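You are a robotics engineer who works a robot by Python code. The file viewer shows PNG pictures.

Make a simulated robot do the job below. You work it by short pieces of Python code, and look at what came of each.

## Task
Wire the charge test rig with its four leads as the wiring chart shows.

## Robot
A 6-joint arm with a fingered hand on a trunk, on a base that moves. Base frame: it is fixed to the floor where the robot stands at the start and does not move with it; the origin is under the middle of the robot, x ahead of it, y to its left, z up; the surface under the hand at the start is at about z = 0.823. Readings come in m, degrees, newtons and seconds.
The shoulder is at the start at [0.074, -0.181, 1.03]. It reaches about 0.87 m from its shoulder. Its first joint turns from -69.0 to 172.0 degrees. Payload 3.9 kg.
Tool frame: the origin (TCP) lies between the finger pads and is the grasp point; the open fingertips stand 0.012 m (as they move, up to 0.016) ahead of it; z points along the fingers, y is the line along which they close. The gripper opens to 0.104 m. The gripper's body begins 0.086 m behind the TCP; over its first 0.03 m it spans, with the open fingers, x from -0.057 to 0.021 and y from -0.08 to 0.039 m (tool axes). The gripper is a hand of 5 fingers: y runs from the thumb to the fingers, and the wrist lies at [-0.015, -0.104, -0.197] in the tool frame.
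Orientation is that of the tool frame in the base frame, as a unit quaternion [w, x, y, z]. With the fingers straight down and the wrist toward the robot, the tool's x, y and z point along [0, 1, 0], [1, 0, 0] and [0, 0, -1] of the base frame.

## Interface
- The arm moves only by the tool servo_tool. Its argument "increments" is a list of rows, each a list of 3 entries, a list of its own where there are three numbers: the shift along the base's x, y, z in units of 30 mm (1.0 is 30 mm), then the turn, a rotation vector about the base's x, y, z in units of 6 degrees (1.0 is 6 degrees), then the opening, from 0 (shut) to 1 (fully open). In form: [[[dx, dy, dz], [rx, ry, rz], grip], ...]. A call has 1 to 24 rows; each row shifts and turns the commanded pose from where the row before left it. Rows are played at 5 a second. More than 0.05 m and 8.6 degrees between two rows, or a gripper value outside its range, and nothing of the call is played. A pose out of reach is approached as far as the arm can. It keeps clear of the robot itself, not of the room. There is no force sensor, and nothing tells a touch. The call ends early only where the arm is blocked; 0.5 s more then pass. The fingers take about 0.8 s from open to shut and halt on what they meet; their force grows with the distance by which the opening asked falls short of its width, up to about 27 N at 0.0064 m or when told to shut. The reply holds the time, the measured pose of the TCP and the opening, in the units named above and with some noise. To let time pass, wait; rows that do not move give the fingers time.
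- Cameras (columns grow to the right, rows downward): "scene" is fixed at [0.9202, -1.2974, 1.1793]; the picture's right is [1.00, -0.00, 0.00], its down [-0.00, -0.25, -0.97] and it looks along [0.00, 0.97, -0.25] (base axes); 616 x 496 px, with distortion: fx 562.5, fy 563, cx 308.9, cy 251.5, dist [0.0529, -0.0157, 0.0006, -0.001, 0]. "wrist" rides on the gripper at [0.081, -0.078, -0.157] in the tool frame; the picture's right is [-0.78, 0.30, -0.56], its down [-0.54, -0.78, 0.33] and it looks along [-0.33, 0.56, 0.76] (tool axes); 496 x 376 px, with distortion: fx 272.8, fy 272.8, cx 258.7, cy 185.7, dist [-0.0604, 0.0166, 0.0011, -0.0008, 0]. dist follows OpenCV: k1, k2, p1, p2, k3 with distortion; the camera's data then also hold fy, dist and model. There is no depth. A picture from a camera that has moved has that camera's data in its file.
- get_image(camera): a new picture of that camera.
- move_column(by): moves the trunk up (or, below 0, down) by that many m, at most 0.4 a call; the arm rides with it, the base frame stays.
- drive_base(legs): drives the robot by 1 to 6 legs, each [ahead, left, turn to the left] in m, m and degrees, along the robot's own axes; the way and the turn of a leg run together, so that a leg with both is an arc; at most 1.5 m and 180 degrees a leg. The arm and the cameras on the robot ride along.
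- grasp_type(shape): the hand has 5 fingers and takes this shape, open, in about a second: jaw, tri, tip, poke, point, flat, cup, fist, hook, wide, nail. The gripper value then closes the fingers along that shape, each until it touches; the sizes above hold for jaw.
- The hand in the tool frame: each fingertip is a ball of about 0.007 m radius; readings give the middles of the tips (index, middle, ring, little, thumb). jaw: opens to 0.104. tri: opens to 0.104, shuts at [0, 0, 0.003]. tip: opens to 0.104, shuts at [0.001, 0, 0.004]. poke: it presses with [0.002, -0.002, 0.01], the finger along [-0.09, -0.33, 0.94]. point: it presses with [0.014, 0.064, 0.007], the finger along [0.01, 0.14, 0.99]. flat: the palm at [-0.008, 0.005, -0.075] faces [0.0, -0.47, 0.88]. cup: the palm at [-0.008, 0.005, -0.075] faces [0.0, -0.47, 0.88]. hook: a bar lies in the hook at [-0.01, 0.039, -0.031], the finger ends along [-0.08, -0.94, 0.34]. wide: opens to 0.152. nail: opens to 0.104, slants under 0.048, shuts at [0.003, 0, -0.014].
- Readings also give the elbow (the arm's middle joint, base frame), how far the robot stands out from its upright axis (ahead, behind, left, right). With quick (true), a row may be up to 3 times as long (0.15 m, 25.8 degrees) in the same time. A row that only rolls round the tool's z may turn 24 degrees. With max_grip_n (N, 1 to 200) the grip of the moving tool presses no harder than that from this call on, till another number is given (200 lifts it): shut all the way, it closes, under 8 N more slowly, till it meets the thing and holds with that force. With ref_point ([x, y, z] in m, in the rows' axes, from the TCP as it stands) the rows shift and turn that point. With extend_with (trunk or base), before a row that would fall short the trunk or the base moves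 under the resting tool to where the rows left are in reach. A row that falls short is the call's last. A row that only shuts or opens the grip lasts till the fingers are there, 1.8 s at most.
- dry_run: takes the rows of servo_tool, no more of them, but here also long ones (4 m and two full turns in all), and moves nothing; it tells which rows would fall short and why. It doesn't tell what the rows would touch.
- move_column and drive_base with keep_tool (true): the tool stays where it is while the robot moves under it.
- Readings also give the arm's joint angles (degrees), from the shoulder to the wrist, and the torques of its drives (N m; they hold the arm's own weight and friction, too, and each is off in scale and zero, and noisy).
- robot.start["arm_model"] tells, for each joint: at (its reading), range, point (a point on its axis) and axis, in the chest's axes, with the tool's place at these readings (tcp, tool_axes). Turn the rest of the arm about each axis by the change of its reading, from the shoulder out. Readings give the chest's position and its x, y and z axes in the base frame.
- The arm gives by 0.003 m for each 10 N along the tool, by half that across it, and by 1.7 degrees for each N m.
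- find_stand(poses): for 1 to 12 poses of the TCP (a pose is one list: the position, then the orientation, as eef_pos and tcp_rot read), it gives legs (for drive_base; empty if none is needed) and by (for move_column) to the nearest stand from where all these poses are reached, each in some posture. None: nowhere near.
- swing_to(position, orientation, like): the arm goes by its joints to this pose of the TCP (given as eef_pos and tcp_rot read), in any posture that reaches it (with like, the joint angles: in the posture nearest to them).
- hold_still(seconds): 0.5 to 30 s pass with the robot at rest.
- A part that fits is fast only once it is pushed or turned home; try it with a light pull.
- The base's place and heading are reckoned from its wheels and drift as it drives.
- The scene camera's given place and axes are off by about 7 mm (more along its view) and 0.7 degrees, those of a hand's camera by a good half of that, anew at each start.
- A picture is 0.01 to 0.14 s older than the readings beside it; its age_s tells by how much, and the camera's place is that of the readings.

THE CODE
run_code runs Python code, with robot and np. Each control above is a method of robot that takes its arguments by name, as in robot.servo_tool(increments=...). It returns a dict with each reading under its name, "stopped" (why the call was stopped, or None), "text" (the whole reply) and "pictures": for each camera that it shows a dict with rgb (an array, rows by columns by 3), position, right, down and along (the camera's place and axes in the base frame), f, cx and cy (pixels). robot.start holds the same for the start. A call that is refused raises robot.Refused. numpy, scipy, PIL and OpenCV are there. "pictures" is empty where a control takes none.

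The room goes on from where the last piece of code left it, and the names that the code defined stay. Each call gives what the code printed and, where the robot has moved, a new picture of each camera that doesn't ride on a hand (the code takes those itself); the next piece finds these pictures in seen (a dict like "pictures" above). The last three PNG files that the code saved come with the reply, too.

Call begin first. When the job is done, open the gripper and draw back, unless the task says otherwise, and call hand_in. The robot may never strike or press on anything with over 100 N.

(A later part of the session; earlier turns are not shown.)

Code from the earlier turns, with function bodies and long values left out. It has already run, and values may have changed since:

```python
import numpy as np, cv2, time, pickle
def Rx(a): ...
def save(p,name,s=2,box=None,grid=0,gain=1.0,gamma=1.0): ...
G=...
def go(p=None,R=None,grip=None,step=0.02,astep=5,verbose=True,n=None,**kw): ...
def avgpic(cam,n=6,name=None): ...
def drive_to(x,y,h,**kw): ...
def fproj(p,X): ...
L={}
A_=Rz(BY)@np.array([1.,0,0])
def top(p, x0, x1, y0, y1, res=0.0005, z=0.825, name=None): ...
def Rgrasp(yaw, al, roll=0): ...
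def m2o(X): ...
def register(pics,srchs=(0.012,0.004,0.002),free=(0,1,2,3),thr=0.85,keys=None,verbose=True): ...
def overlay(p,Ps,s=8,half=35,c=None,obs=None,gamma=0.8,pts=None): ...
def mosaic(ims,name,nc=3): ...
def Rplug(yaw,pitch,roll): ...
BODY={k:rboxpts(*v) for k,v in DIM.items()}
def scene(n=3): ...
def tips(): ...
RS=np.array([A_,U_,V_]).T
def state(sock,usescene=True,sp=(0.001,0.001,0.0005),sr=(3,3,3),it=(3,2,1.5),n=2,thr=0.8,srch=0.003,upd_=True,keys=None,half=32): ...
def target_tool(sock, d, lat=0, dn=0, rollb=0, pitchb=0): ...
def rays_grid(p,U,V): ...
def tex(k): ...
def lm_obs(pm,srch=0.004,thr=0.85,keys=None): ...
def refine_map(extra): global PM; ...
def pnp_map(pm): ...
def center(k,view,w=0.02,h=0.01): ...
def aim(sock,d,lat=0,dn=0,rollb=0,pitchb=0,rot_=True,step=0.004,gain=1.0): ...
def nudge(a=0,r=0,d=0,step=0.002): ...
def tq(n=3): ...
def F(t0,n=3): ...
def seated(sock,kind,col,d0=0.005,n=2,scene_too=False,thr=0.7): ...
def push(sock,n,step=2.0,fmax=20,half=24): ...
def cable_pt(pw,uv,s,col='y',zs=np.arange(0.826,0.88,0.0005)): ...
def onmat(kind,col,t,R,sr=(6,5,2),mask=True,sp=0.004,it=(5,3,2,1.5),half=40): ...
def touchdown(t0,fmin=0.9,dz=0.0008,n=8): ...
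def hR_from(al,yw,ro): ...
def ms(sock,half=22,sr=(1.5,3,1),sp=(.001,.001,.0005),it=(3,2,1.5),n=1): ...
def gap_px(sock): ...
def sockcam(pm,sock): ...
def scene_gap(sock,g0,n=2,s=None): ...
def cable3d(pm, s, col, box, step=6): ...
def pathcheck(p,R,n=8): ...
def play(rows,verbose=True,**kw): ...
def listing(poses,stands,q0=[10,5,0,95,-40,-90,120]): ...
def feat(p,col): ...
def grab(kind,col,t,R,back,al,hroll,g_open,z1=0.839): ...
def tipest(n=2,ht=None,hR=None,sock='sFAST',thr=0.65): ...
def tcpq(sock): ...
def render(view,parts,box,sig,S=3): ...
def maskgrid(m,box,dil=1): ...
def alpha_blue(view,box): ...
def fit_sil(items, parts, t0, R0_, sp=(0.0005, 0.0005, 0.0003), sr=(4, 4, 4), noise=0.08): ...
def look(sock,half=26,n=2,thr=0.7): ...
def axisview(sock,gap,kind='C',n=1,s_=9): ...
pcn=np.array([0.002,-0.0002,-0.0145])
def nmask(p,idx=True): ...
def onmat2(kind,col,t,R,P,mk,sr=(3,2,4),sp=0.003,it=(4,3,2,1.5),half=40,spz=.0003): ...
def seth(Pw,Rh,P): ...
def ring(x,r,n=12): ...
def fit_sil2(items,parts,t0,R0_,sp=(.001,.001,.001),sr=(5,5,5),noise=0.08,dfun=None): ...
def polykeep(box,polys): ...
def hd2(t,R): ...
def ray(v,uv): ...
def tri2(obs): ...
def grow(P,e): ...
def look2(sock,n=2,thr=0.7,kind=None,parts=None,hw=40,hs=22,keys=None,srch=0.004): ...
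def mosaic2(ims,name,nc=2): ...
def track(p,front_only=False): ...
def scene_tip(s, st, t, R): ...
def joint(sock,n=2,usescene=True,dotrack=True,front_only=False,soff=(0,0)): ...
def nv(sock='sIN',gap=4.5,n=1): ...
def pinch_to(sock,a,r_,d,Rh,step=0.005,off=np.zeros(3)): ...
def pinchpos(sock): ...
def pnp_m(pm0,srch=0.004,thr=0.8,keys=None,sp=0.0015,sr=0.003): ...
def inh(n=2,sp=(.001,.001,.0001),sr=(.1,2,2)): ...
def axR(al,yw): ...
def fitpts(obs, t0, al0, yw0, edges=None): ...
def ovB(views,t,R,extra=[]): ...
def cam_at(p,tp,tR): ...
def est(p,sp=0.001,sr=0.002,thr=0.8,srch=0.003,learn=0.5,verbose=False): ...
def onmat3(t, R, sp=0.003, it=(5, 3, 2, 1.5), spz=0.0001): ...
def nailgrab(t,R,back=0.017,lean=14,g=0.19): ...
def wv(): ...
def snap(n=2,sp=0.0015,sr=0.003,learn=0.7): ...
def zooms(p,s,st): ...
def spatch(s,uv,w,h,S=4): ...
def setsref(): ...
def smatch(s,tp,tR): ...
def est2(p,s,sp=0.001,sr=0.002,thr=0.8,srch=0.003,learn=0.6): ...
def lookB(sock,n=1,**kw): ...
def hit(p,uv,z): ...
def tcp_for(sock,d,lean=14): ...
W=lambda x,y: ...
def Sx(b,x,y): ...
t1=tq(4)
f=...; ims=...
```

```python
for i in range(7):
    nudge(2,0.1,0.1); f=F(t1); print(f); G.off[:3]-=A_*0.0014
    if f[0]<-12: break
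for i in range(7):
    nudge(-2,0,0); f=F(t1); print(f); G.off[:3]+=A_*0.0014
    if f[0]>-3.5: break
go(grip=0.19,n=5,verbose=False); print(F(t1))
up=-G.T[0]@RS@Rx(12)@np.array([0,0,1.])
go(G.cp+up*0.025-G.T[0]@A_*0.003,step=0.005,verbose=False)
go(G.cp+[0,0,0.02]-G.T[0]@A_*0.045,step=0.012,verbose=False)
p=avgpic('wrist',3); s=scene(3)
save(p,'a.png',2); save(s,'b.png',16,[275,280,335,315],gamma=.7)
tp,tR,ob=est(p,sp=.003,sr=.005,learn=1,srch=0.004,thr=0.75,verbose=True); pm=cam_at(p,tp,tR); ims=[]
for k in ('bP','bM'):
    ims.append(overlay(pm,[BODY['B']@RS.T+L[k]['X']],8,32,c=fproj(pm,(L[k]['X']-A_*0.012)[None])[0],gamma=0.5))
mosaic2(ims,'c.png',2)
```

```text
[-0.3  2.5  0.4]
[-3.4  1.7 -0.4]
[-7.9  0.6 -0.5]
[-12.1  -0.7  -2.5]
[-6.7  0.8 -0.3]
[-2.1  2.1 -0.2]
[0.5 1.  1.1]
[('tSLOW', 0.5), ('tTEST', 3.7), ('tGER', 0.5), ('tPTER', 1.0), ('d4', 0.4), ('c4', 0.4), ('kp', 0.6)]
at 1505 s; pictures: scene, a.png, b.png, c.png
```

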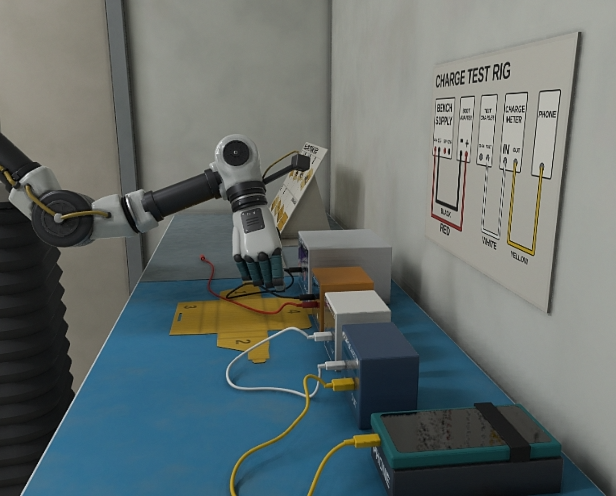

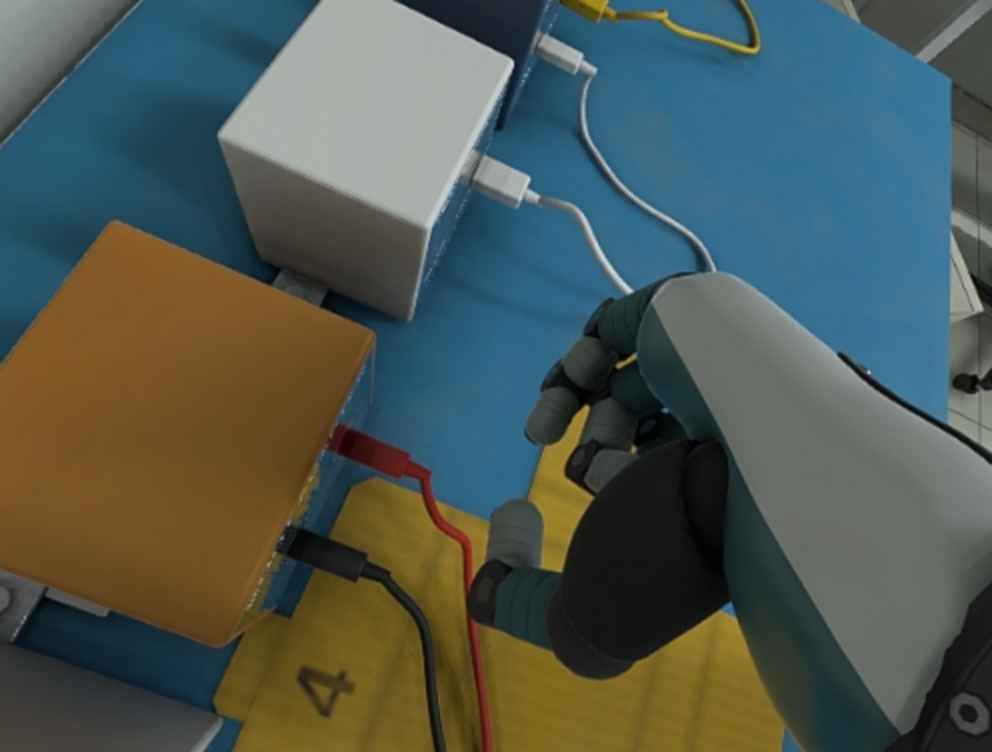

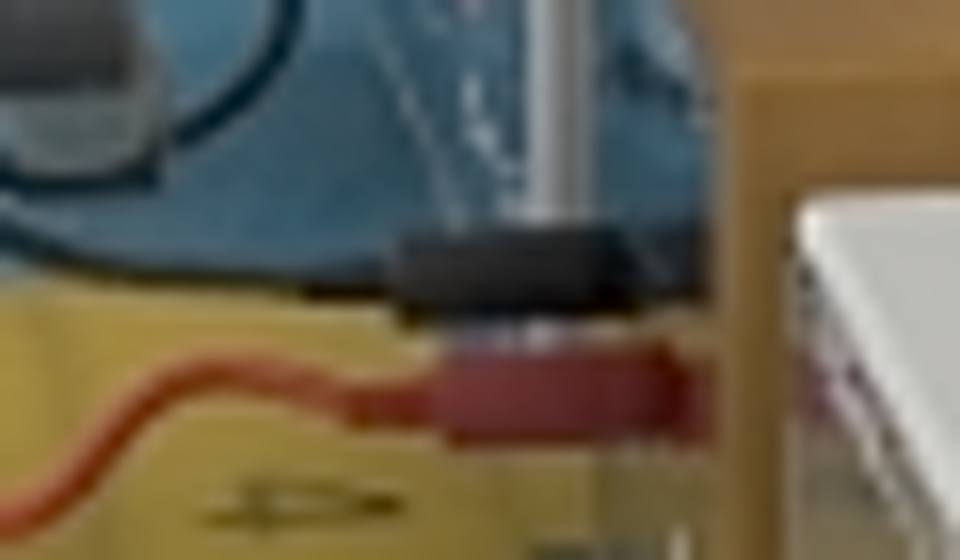

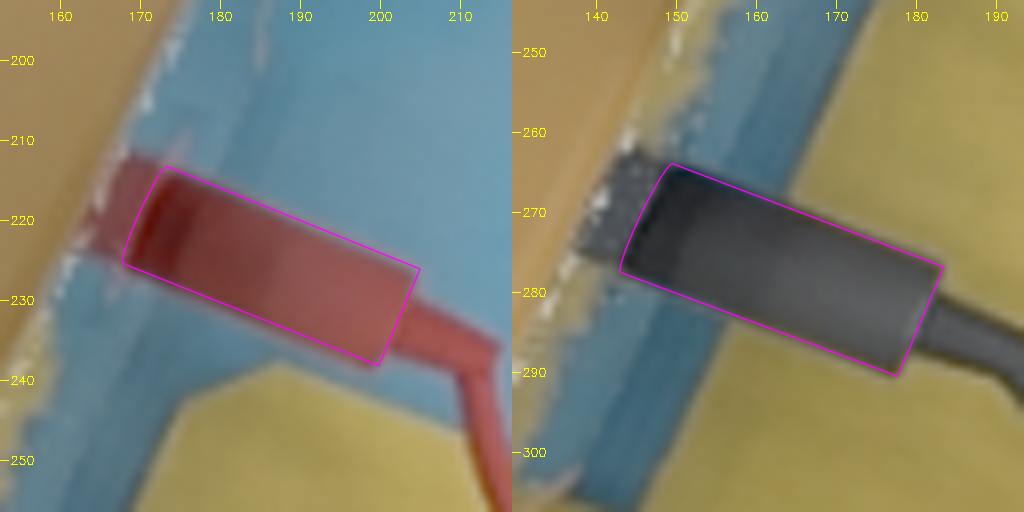

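```python
save(s,'a.png',8,[180,240,310,330],gamma=.75)
P0=hit(s,(203.2,257.8),0.8285); print(P0)
def tcp_roll(sock,d,rollb):
    tt,Rt=target_tool(sock,d,0,0,rollb=rollb); return tt,Rt
Rh=Rgrasp(100,14,0); P=[(P0-Rh@pcn,Rh),(P0+[0,0,0.07]-Rh@pcn,Rh)]
sts=[(0.10,16),(0.14,16),(0.18,16),(0.22,16),(0.10,25),(0.14,25),(0.18,25),(0.14,35)]
listing(P,sts)
listing([tcp_roll('s4P',-0.05,-22),tcp_roll('s4P',0.022,-22)],sts)
```

```text
[0.6664 0.0664 0.8285]
0.189 0.1 16 [[2, -7, 0, 113, 2, -75, 8], [8, -9, 0, 121, 0, -89, 9]]
0.184 0.14 16 [[1, 2, 0, 115, 10, -75, 12], [6, 3, 0, 123, 10, -88, 15]]
0.179 0.18 16 [[-1, 12, 0, 115, 18, -73, 17], [3, 16, 0, 124, 20, -84, 22]]
0.174 0.22 16 [[-4, 23, 0, 115, 25, -68, 21], [-1, 30, 0, 124, 29, -77, 28]]
0.189 0.1 25 [[-5, 5, 0, 119, 6, -73, 23], [0, 7, 0, 128, 7, -87, 25]]
0.184 0.14 25 [[-9, 17, 0, 120, 13, -69, 29], [-5, 22, 0, 130, 17, -81, 34]]
0.179 0.18 25 [[-14, 29, 0, 120, 20, -63, 35], [-13, 40, 0, 130, 25, -70, 46]]
0.184 0.14 35 None
0.189 0.1 16 [[31, 4, 0, 60, -57, -84, 105], [49, 5, 0, 28, -60, -76, 116]]
0.184 0.14 16 [[30, 9, 0, 60, -53, -82, 104], [49, 8, 0, 28, -58, -73, 115]]
0.179 0.18 16 [[30, 13, 0, 60, -49, -80, 103], [50, 12, 0, 25, -56, -69, 115]]
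0.174 0.22 16 [[30, 17, 0, 58, -45, -77, 103], [52, 16, 0, 19, -56, -64, 116]]
0.189 0.1 25 [[23, 14, 0, 70, -48, -91, 106], [39, 14, 0, 44, -51, -82, 112]]
0.184 0.14 25 [[22, 19, 0, 70, -43, -89, 106], [38, 18, 0, 44, -47, -79, 111]]
0.179 0.18 25 [[20, 24, 0, 69, -38, -86, 106], [38, 21, 0, 42, -45, -76, 110]]
0.184 0.14 35 [[9, 32, 0, 80, -28, -97, 113], [26, 29, 0, 57, -34, -86, 112]]
at 1505 s; pictures: a.png
```

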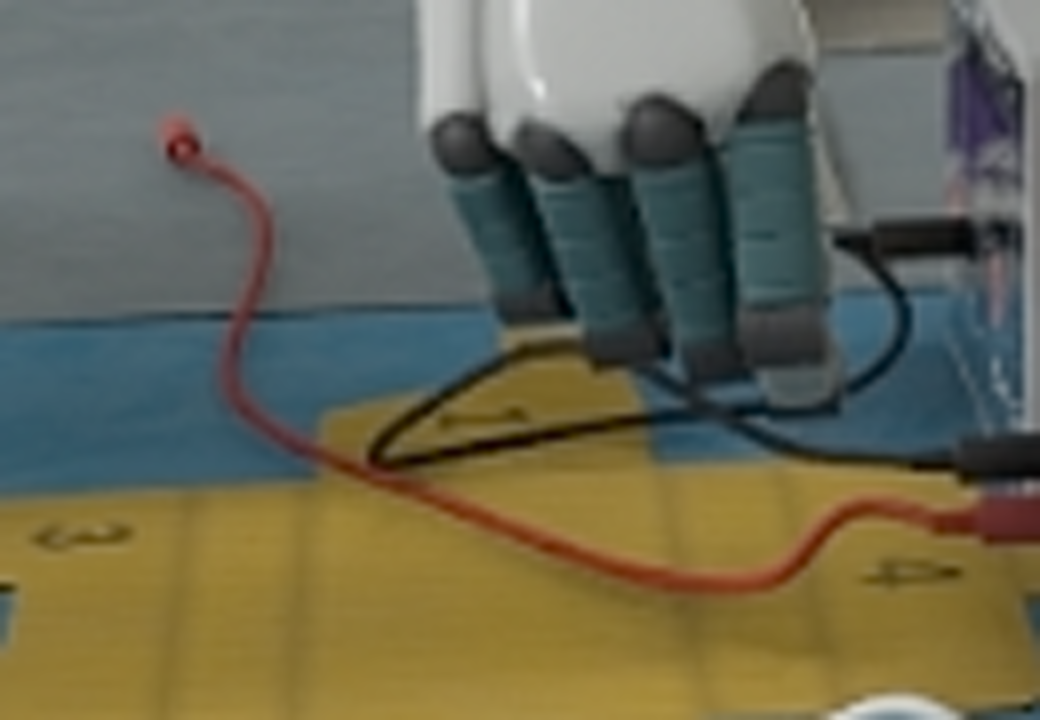

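```python
Rn=Rgrasp(25,14,0); tg=np.array([0.81,-0.42,0.965]); o=pathcheck(tg,Rn)
assert o[:,-1].max()<1
go(tg,Rn,step=0.015,verbose=False)
r=drive_to(0.184,0.14,25)
p=avgpic('wrist',2); save(p,'a.png',2)
T=register([p],srchs=(0.02,0.005,0.003),thr=0.8)
```

```text
min [  26.   16.   76.  -16. -105.   74.    0.] max [ 37.  19. 102. -14. -98.  92.   0.]
base [0.1908, 0.1402, 24.6] None []
t 1510.0 pos [ 0.8213 -0.0374  0.9658] err mm [0. 0. 0.] deg [0. 0. 0.] w 0.0216 q [25.9, 19.3, 0.0, 102.4, -15.7, -105.0, 74.0] stop None
[['sSLOW', 'tFAST', 'tTEST', 'tCHA', 'tbM', 'tADA', 'tPTER', 's12P', 't12M', 't12P', 's4P', 't4M', 't4P', 'tBEN', 'tCH', 'tPLY', 'k2', 'c4', 'kp']] dx mm [ 1.4465 -3.5255 -1.4296] yaw -0.1084381636330034 rms px 1.8558137211705434
[['tGER', 'tbM', 'tBOOT', 'tADA', 'tPTER', 's12P', 't12M', 't12P', 's4P', 't4M', 't4P', 'tBEN', 'tCH', 'tPLY', 'k2', 'c4', 'kp']] dx mm [ 0.4159 -0.6258 -0.7031] yaw 0.09235788056375338 rms px 0.5713240964852253
[['tFAST', 'tbM', 'tBOOT', 'tADA', 'tPTER', 's12P', 't12M', 't12P', 's4P', 't4M', 't4P', 'tBEN', 'tCH', 'tPLY', 'k2', 'c4']] dx mm [ 0.1607 -0.1703 -0.1836] yaw 0.04608350821870527 rms px 0.22308951645531613
at 1510 s; pictures: scene, a.png
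```

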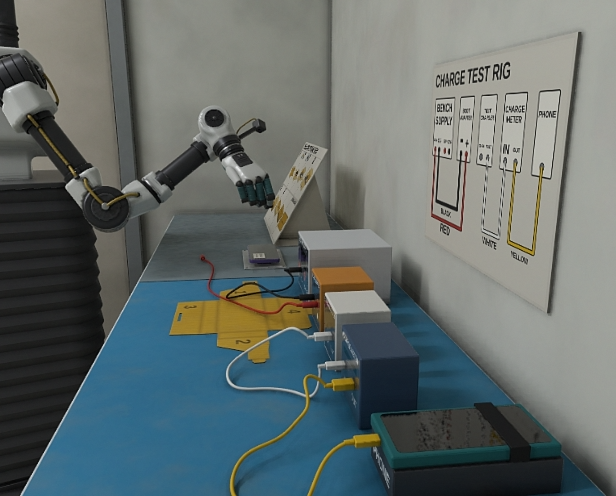

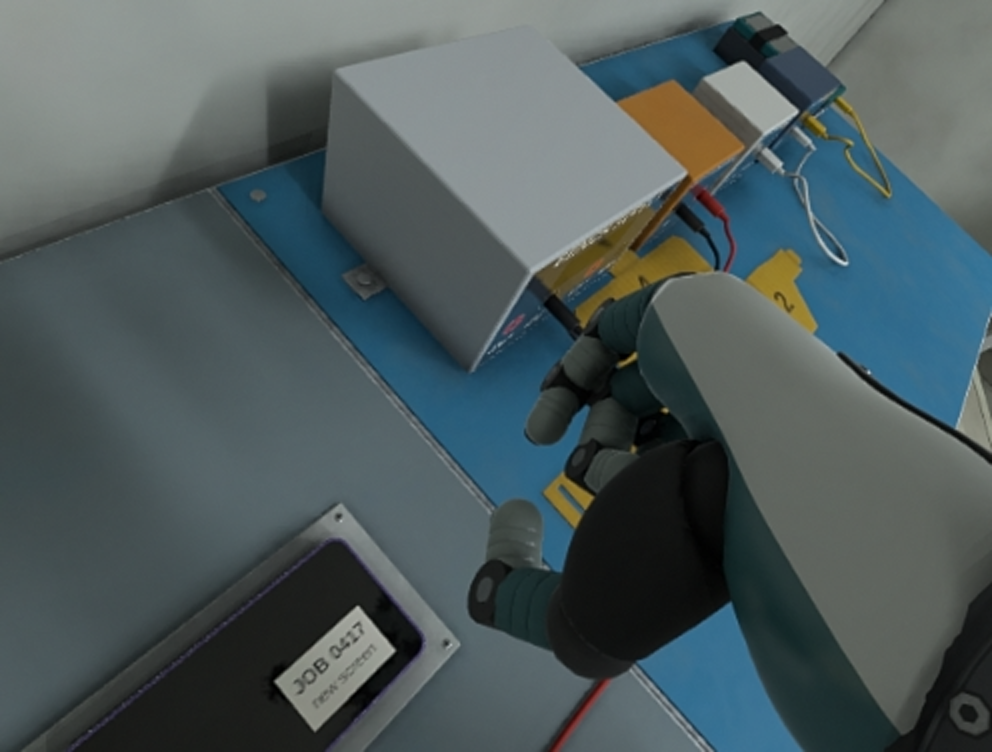

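```python
Rh=Rgrasp(102,14,0); pl=m2o(P0); tg=pl+[0,0,0.07]-Rh@pcn
mid=np.array([0.73,0.01,0.95]); Rm=Rgrasp(62,14,0)
o=pathcheck(mid,Rm); go(mid,Rm,step=0.02,astep=6,verbose=False)
o=pathcheck(tg,Rh)
if o[:,-1].max()<1: go(tg,Rh,step=0.015,astep=6)
p=avgpic('wrist',2); save(p,'a.png',2); q=cam_at(p,G.cp,G.cR); top(q,0.60,0.72,-0.01,0.13,res=0.0002,z=0.8285,name='b.png');
```

```text
min [   9.   19.  105.  -14. -104.   59.    0.] max [  24.   20.  126.   -3. -101.   72.    0.]
min [-10.  21. 128.   0. -98.  37.   0.] max [  6.  28. 132.  21. -78.  57.   0.]
t 1514.6 pos [0.6614 0.0574 0.8836] err mm [-0.2 -0.1  1.6] deg [-0.4  0.1 -0.3] w 0.0216 q [-9.5, 26.9, 0.0, 132.9, 19.7, -79.1, 36.2] stop None
at 1515 s; pictures: scene, a.png, b.png
```

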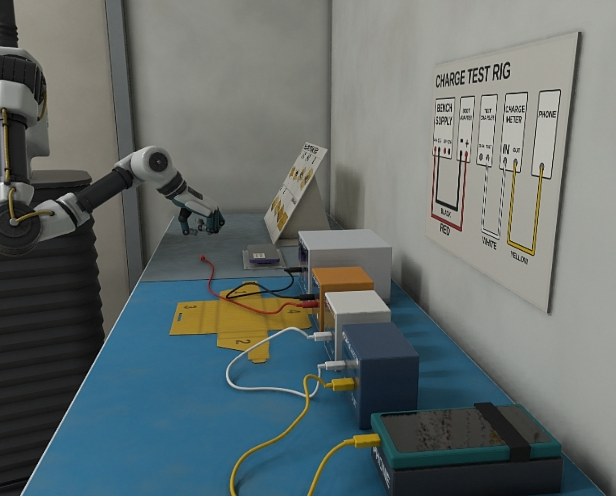

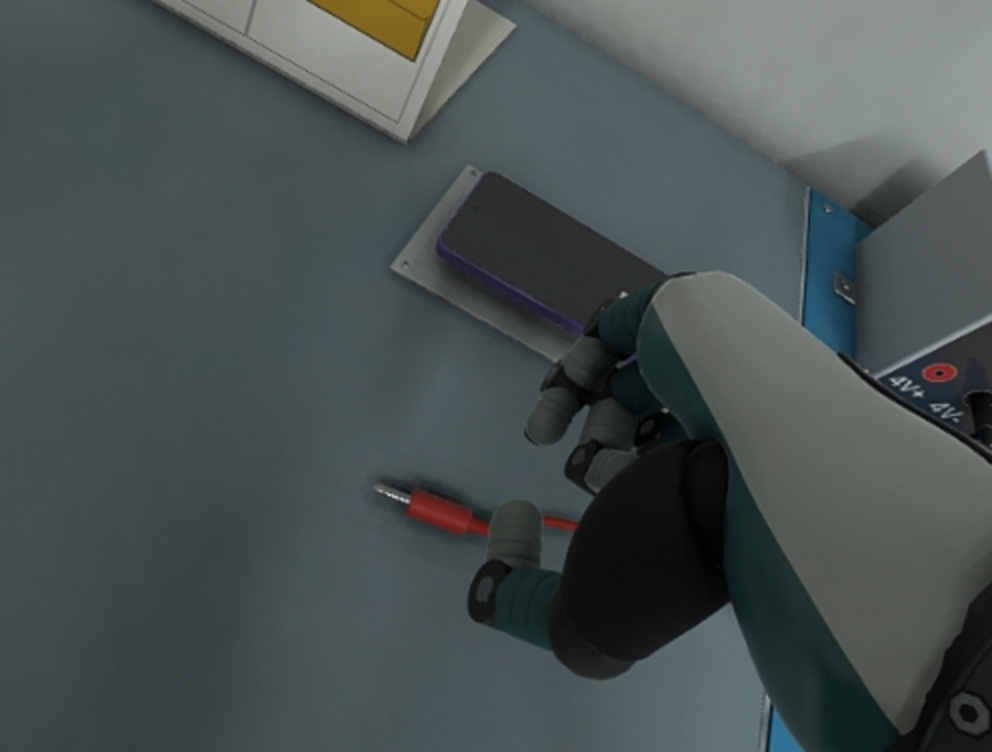

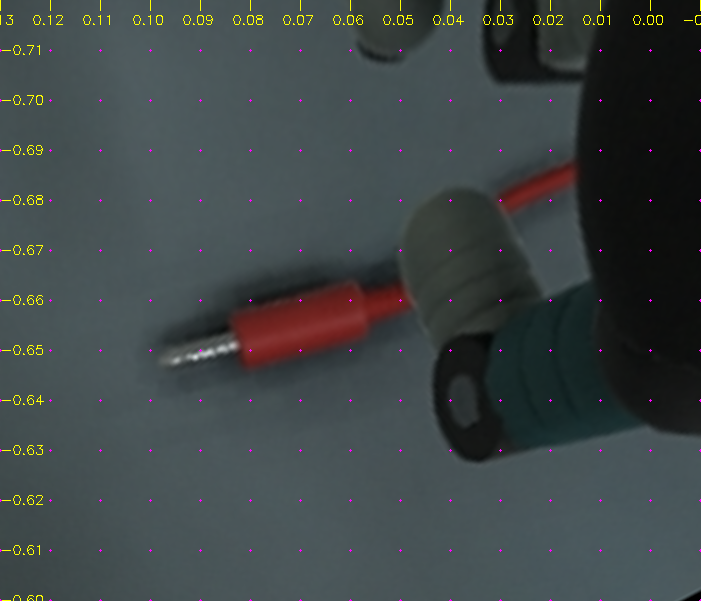

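```python
G.col='r'; t=np.array([0.652,0.0825,0.8285]); R=Rplug(104,0,0)
t,R,rel,im=onmat3(t,R)
t,R,ims=nailgrab(t,R,back=0.0172); mosaic(ims,'c.png'); print(G.cp,G.cp+G.cR@pcn,G.r['joint angles'])
```

```text
plug [0.652  0.0824 0.8285] [104.1   0.1  -0. ] pinch rel (ahead,left,up) mm [-28.2  -2.9  68. ]
min [-11.  22. 127.  18. -77.  29.   0.] max [-10.  28. 131.  21. -73.  36.   0.]
plug [0.6533 0.0814 0.8285] [104.4   0.3  -0. ] pinch rel (ahead,left,up) mm [-16.1   1.1  28. ]
plug [0.6509 0.0799 0.8285] [106.3   0.4   0. ] pinch rel (ahead,left,up) mm [-16.4  -2.1  11. ]
z cmd 0.8207 read 0.8227 [ 0.  -0.   0.1]
z cmd 0.8199 read 0.8226 [0.2 0.  0.2]
z cmd 0.8191 read 0.8218 [ 0.5 -0.1  0.4]
z cmd 0.8183 read 0.8213 [ 0.2  0.  -0. ]
z cmd 0.8175 read 0.8194 [0.1 0.  0. ]
z cmd 0.8167 read 0.8194 [-0.1 -0.  -0.1]
z cmd 0.8159 read 0.8183 [0.3 0.  0.3]
z cmd 0.8151 read 0.8167 [ 0.1 -0.1  0. ]
z cmd 0.8143 read 0.8167 [0.1 0.1 0. ]
z cmd 0.8135 read 0.8158 [-0.3  0.  -0.4]
z cmd 0.8127 read 0.8158 [-0.2  0.2 -2.1]
plug [0.6507 0.0811 0.8286] [104.    0.6  -0. ] pinch rel (ahead,left,up) mm [-18.3  -0.6  -1.5]
[0.6555 0.065  0.8127] [0.6557 0.0634 0.8273] [-12.1, 19.3, 0.0, 124.1, 17.2, -69.5, 26.2]
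at 1529 s; pictures: scene, c.png
```

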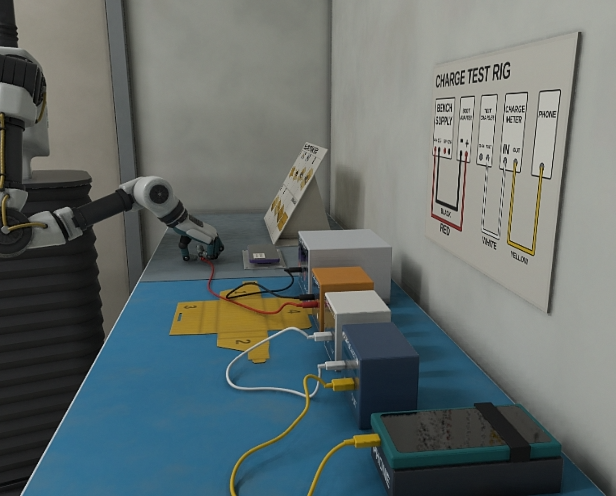

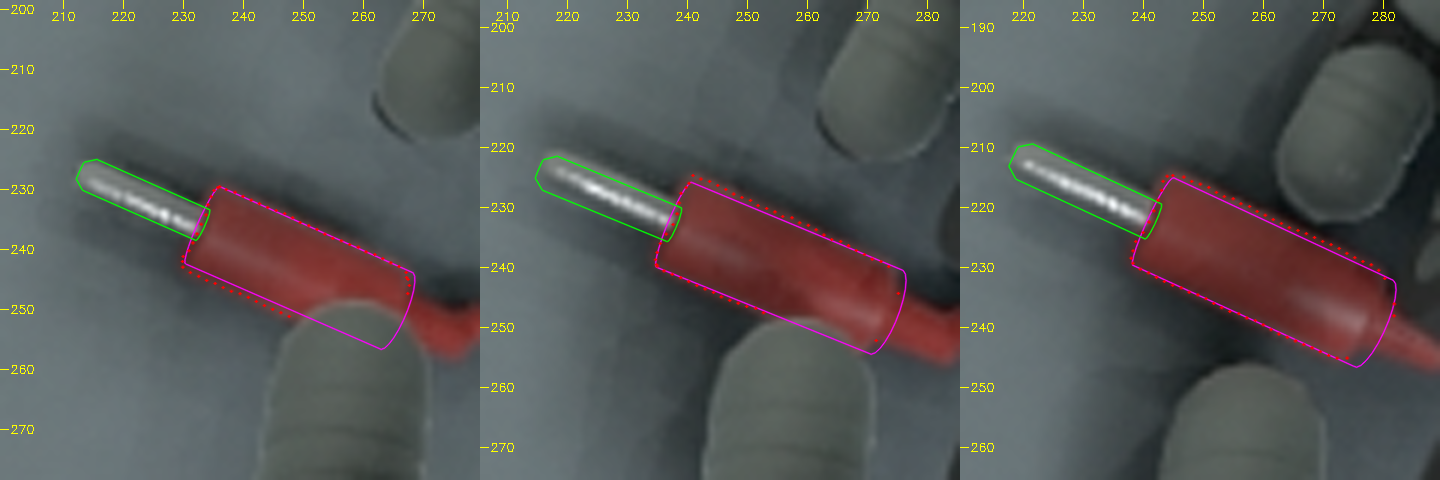

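```python
go(G.cp+[0,0,0.001],verbose=False)
go(grip=0,max_grip_n=5,n=3,verbose=False); i0=wv()
go(G.cp+[0,0,0.013],step=0.004,verbose=False); i1=wv()
go(grip=0,max_grip_n=13,n=3,verbose=False); i2=wv()
mosaic([i0,i1,i2],'c.png')
```

```text
[  3.8   9.6 -13.7   2.8 -13.6 -15.3] 0.0063
[  3.8   9.6 -13.7   2.8 -13.6 -15.3] 0.0062
[  3.7   7.6 -14.4   2.8 -13.6 -15.3] 0.0052
at 1534 s; pictures: scene, c.png
```

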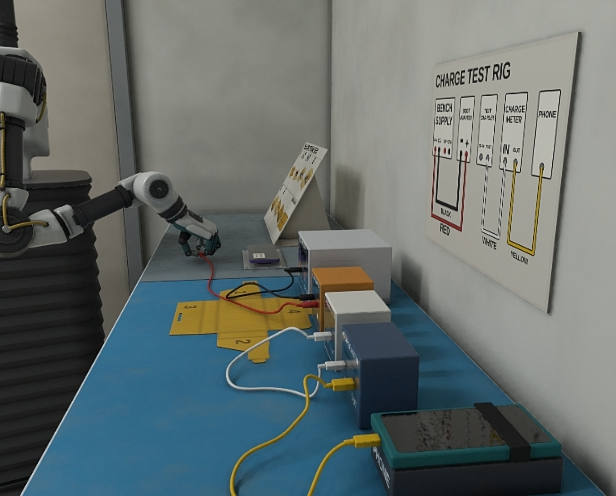

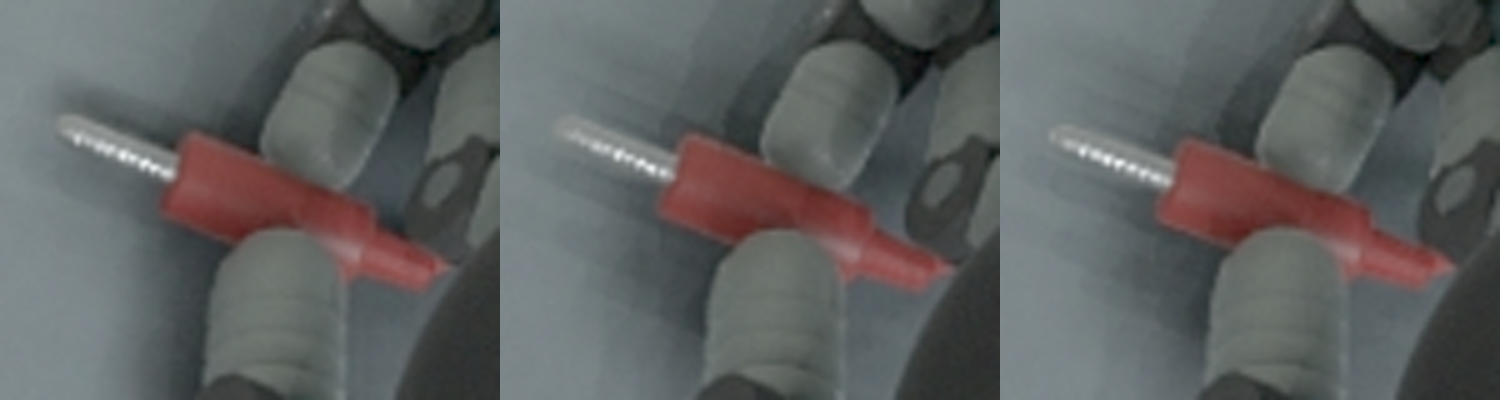

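```python
go(grip=0,max_grip_n=16,n=2,verbose=False)
go(G.cp+[0,0,0.035],step=0.008,verbose=False)
for P_,ya in [((0.71,0.005,0.895),62),((0.775,-0.085,0.895),25)]:
    Rh=Rgrasp(ya,14,0); tg=m2o(np.array(P_))-Rh@pcn; o=pathcheck(tg,Rh)
    assert o[:,-1].max()<1
    go(tg,Rh,step=0.010,astep=4)
i0=wv(); p=avgpic('wrist',2); save(p,'a.png',2); mosaic([i0],'c.png'); s=scene(1); save(s,'b.png',5,[160,180,340,340],gamma=.8);
```

```text
min [-10.  21. 124.  -5. -87.  36.   0.] max [ -4.  24. 129.  17. -76.  64.   0.]
t 1538.1 pos [ 0.7058 -0.0013  0.8786] err mm [-1.2  2.4  0.1] deg [-0.2  0.2 -0.3] w 0.0041 q [-3.6, 18.7, 0.0, 124.5, -6.6, -88.5, 62.9] stop None
min [ -3.  21. 104. -12. -98.  68.   0.] max [  9.  26. 122.  -6. -88.  91.   0.]
t 1541.1 pos [ 0.774  -0.0936  0.8799] err mm [0.3 0.1 1.4] deg [-0.2  0.2  0. ] w 0.0041 q [8.8, 25.1, 0.0, 105.3, -12.5, -99.2, 90.5] stop None
[  4.1   8.4 -13.    3.4 -11.9 -14.9] 0.0041
at 1541 s; pictures: scene, a.png, c.png, b.png
```

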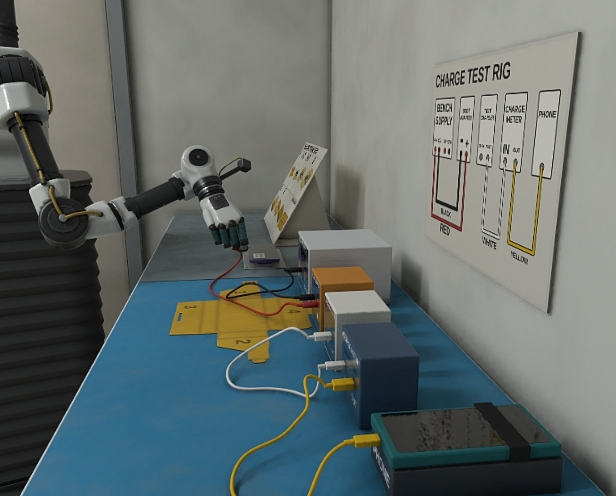

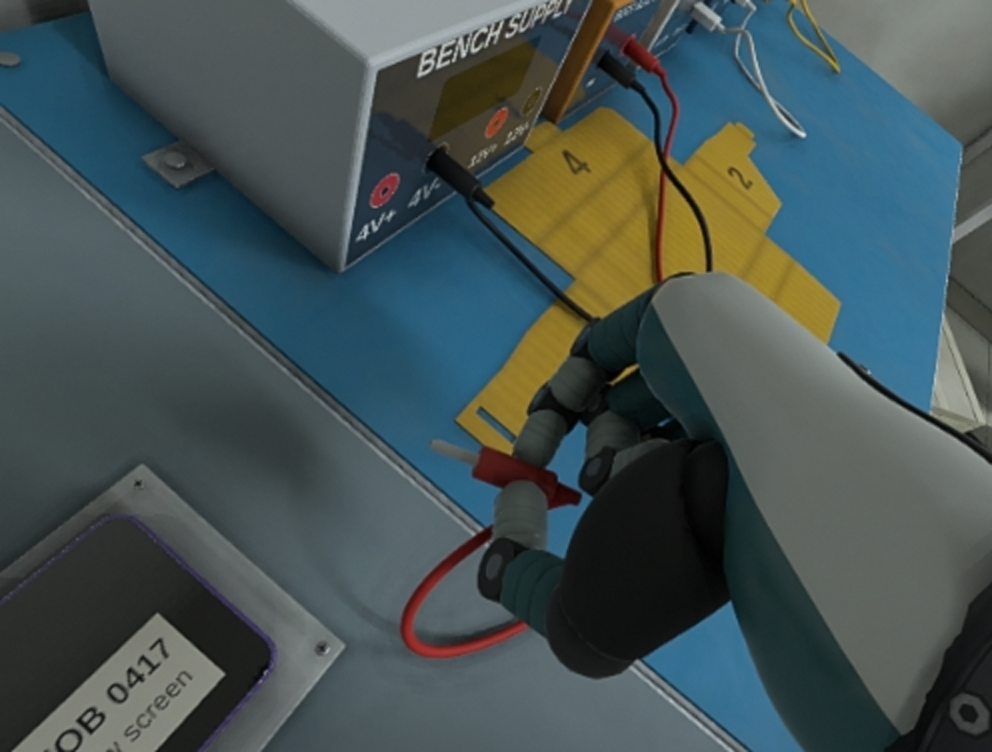

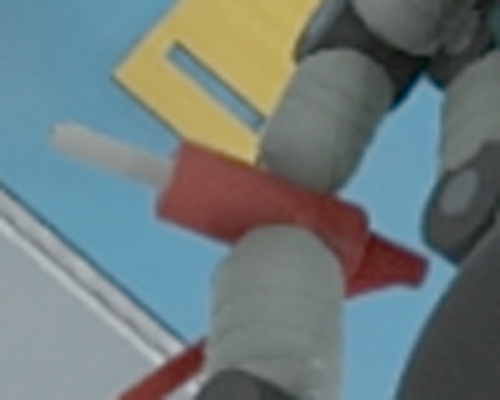

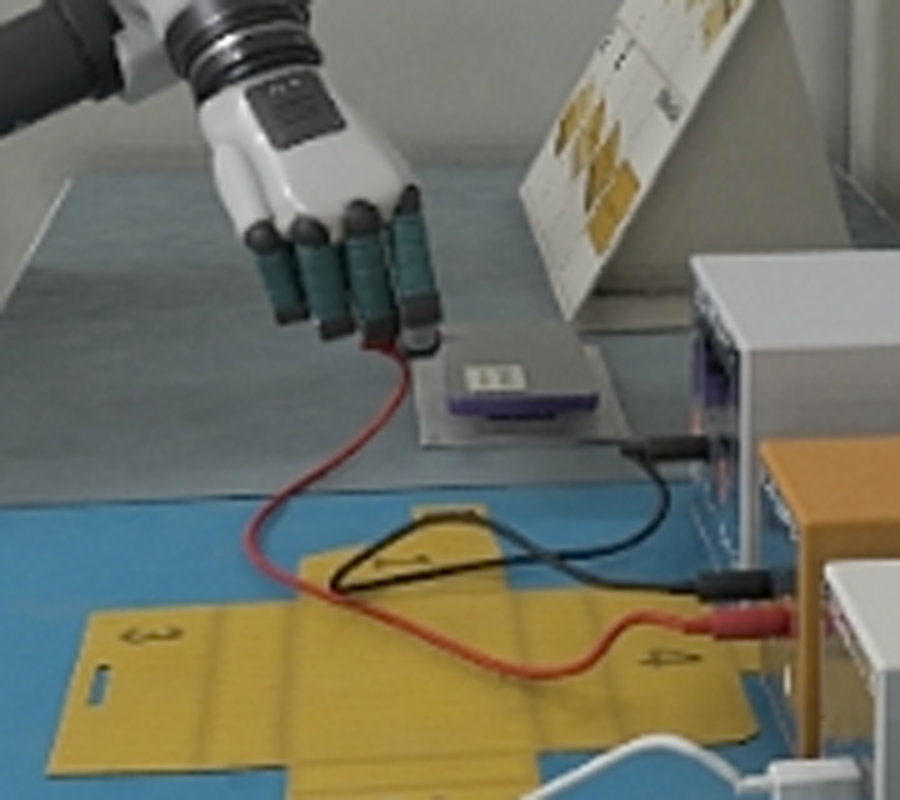

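```python
T=register([p],srchs=(0.006,0.003),thr=0.8)
G.ht=np.array([18.3,-3.5,-6.0])*1e-3; G.hR=axR(17,-2.5)
tt,Rt=target_tool('s4P',-0.05,0,0.0,rollb=-22); tg=m2o(tt); Rg=G.T[0]@Rt; o=pathcheck(tg,Rg)
assert o[:,-1].max()<1
go(tg,Rg,step=0.008,astep=3)
go(grip=0,max_grip_n=19,n=2,verbose=False)
p=avgpic('wrist',2); T=register([p],srchs=(0.006,0.003),thr=0.8)
G.off=np.zeros(6); est(p,sp=.004,sr=.008,learn=1,srch=0.005,verbose=True); print(G.off*1e3)
p,s,pt,st=snap(); zooms(p,s,st); save(p,'c.png',2);
```

```text
[['tSLOW', 'tFAST', 'tbM', 's12M', 's12P', 't12M', 't12P', 's4P', 't4M', 't4P', 'tBEN', 'tCH', 'd4', 'k2', 'c4', 'kp']] dx mm [0.3744 0.4439 0.6396] yaw -0.14502164228825962 rms px 0.8554983957667762
[['tSLOW', 'tFAST', 'tbM', 's12M', 's12P', 't12M', 't12P', 's4P', 't4M', 't4P', 'tBEN', 'tCH', 'd4', 'k2', 'c4']] dx mm [ 0.0639 -0.0206 -0.0231] yaw 0.025638004234625086 rms px 0.15465983883128048
min [ 10.  20.  73. -42. -97.  92.   0.] max [ 19.  24. 101. -16. -88. 107.   0.]
t 1544.5 pos [ 0.8283 -0.1647  0.86  ] err mm [2.4 1.9 1.5] deg [0.  0.  0.1] w 0.0041 q [18.4, 19.9, 0.0, 74.6, -42.4, -89.1, 106.4] stop None
[['tFAST', 'tGER', 'tbM', 'tADA', 'tPTER', 's12M', 's12P', 's4P', 't4M', 't4P', 'tBEN', 'tCH', 'tPLY', 'd4', 'c4']] dx mm [-0.7282 -0.0258  0.9493] yaw 0.24351863378914296 rms px 1.174352635655834
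[['tFAST', 'tGER', 'tbM', 'tADA', 'tPTER', 's12M', 's12P', 's4P', 't4M', 't4P', 'tBEN', 'tCH', 'tPLY', 'd4', 'c4']] dx mm [-0.0868  0.0068  0.0162] yaw -0.038596372589688996 rms px 0.39332596672792
[('tFAST', 0.1), ('tTEST', 2.4), ('tbM', 0.3), ('tADA', 0.3), ('s12M', 0.4), ('s12P', 0.4), ('s4P', 0.9), ('t4M', 0.1), ('t4P', 0.8), ('tBEN', 0.2), ('tCH', 0.1), ('tPLY', 0.2), ('d4', 2.7), ('c4', 1.5)]
[-0.1046 -0.0631  2.2795 -2.3868  2.5311  2.5349]
off [-0.1 -0.1  2.3 -2.6  2.6  2.6] ['tFAST', 'tGER', 'tbM', 'tADA', 's12M', 's12P', 's4P', 't4M', 't4P', 'tBEN', 'tCH', 'tPLY', 'd4', 'c4'] [  4.6   7.2 -12.4   2.1 -12.4 -15.3]
scene box [np.int64(240), np.int64(252), np.int64(286), np.int64(276)]
at 1545 s; pictures: scene, a.png, b.png, c.png
```

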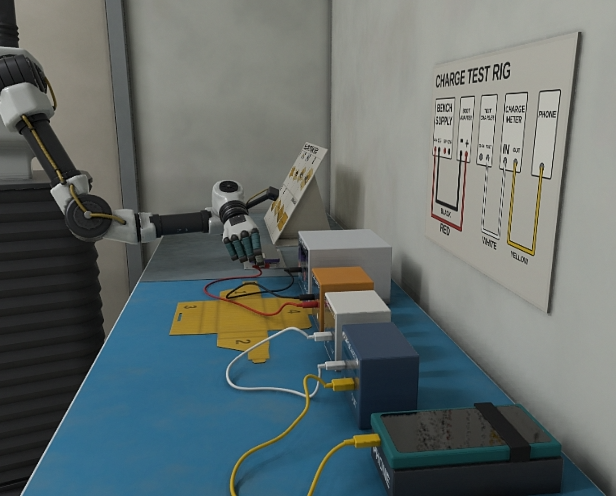

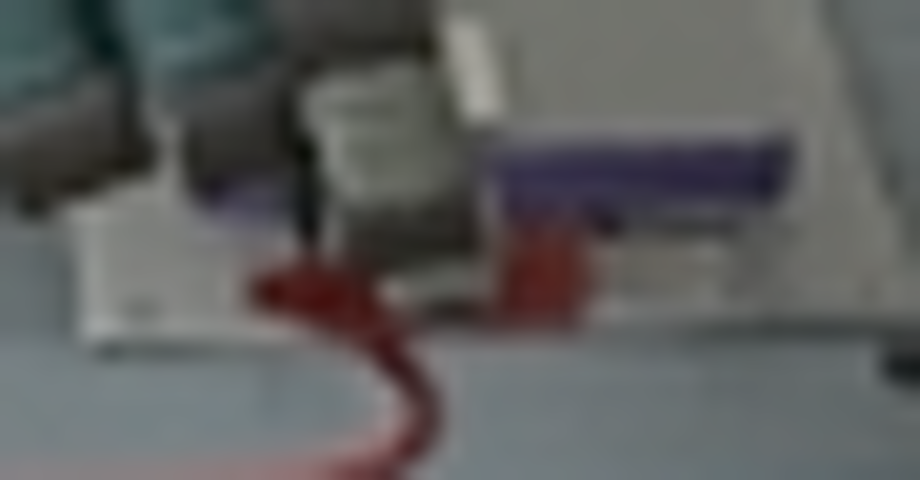

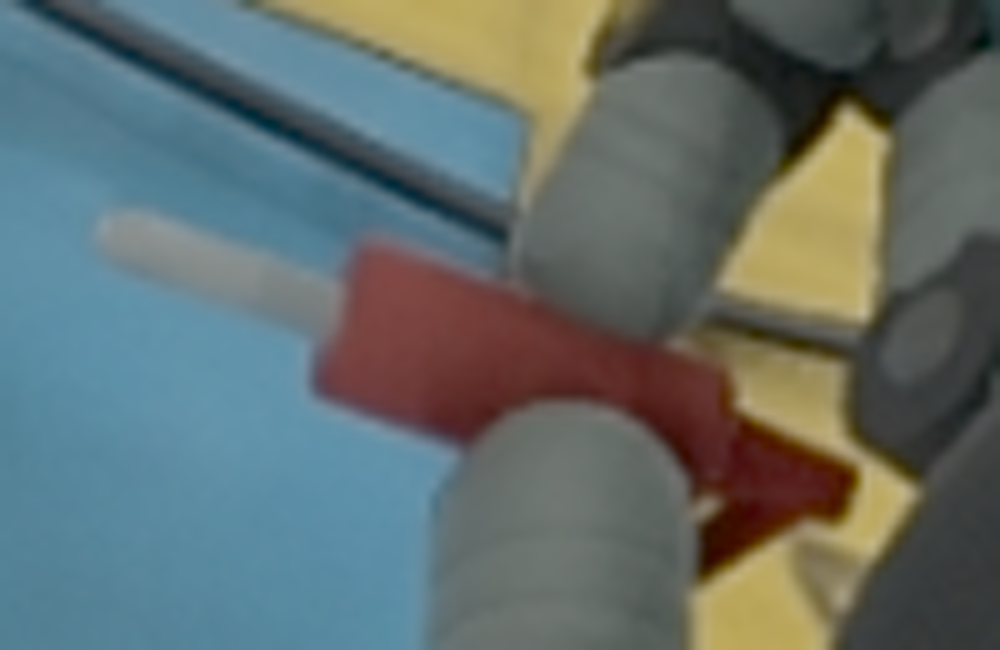

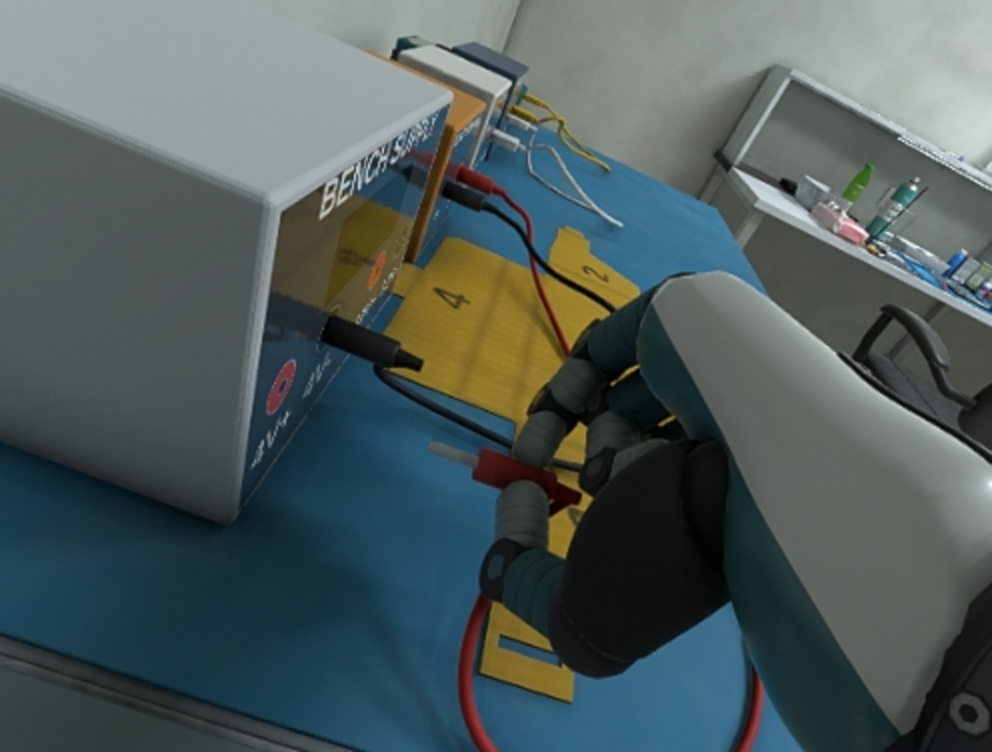

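```python
b=(240,252)
obs=[(pt,0.016,W(94,231),0.4,False),(pt,0.0,W(340,313),0.4,False),(pt,-0.036,W(848,495),0.7,False),
     (st,0.016,Sx(b,735,265),(0.6,0.5),True),(st,0.0,Sx(b,590,270),(0.4,0.25),True),(st,-0.036,Sx(b,250,292),(0.5,0.25),True)]
t,R=fitpts(obs,G.ht,17,-4); print(t*1e3,np.degrees(np.arctan2(R[2,0],R[0,0])),np.degrees(np.arcsin(R[1,0])))
G.ht,G.hR=t,R; setsref()
ims=lookB('s4P',n=2,thr=0.75)
aim('s4P',-0.024,0,0.0003,rollb=-22,rot_=True,step=0.005)
ims2=lookB('s4P',n=2,thr=0.75); zooms(G.st['p'],G.st['s'],G.st['st']); mosaic2(ims+[save(G.st['p'],None,1)]+ims2,'c.png',3)
```

```text
res [ 1.2 -0.1 -1.1  0.3 -0.8 -0.5 -0.  -0.3 -0.6  0.1 -0.5 -0.5  0.9  0.7]
[17.6812 -3.9521 -4.9418] 15.364747462423788 -4.776632610549493
tip [-49.02  -0.86  -0.09] axis [-2.7 -0.5] off [-0.1 -0.1  2.3 -2.7  2.3  2.6] 1.0 [ 0.1 -0. ] ['tSLOW', 'tFAST', 'tGER', 'tbM', 'tBOOT', 'tADA', 'tPTER', 's12M', 's12P', 't12M', 's4P', 't4M', 't4P', 'tBEN', 'tCH', 'tPLY', 'd4', 'c4'] [  4.6   7.2 -12.4   2.1 -12.4 -15.3]
tip [-24.1    0.92   0.6 ] axis [ 0.1 -0. ] off [-0.1 -0.9  1.9 -3.9  1.7  0.3] 0.89 [ 0.6 -0.3] ['tBEN', 'd4', 'c4'] [  4.6   7.2 -12.4   2.1 -12.4 -15.3]
scene box [np.int64(252), np.int64(252), np.int64(298), np.int64(276)]
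at 1547 s; pictures: scene, a.png, b.png, c.png
```

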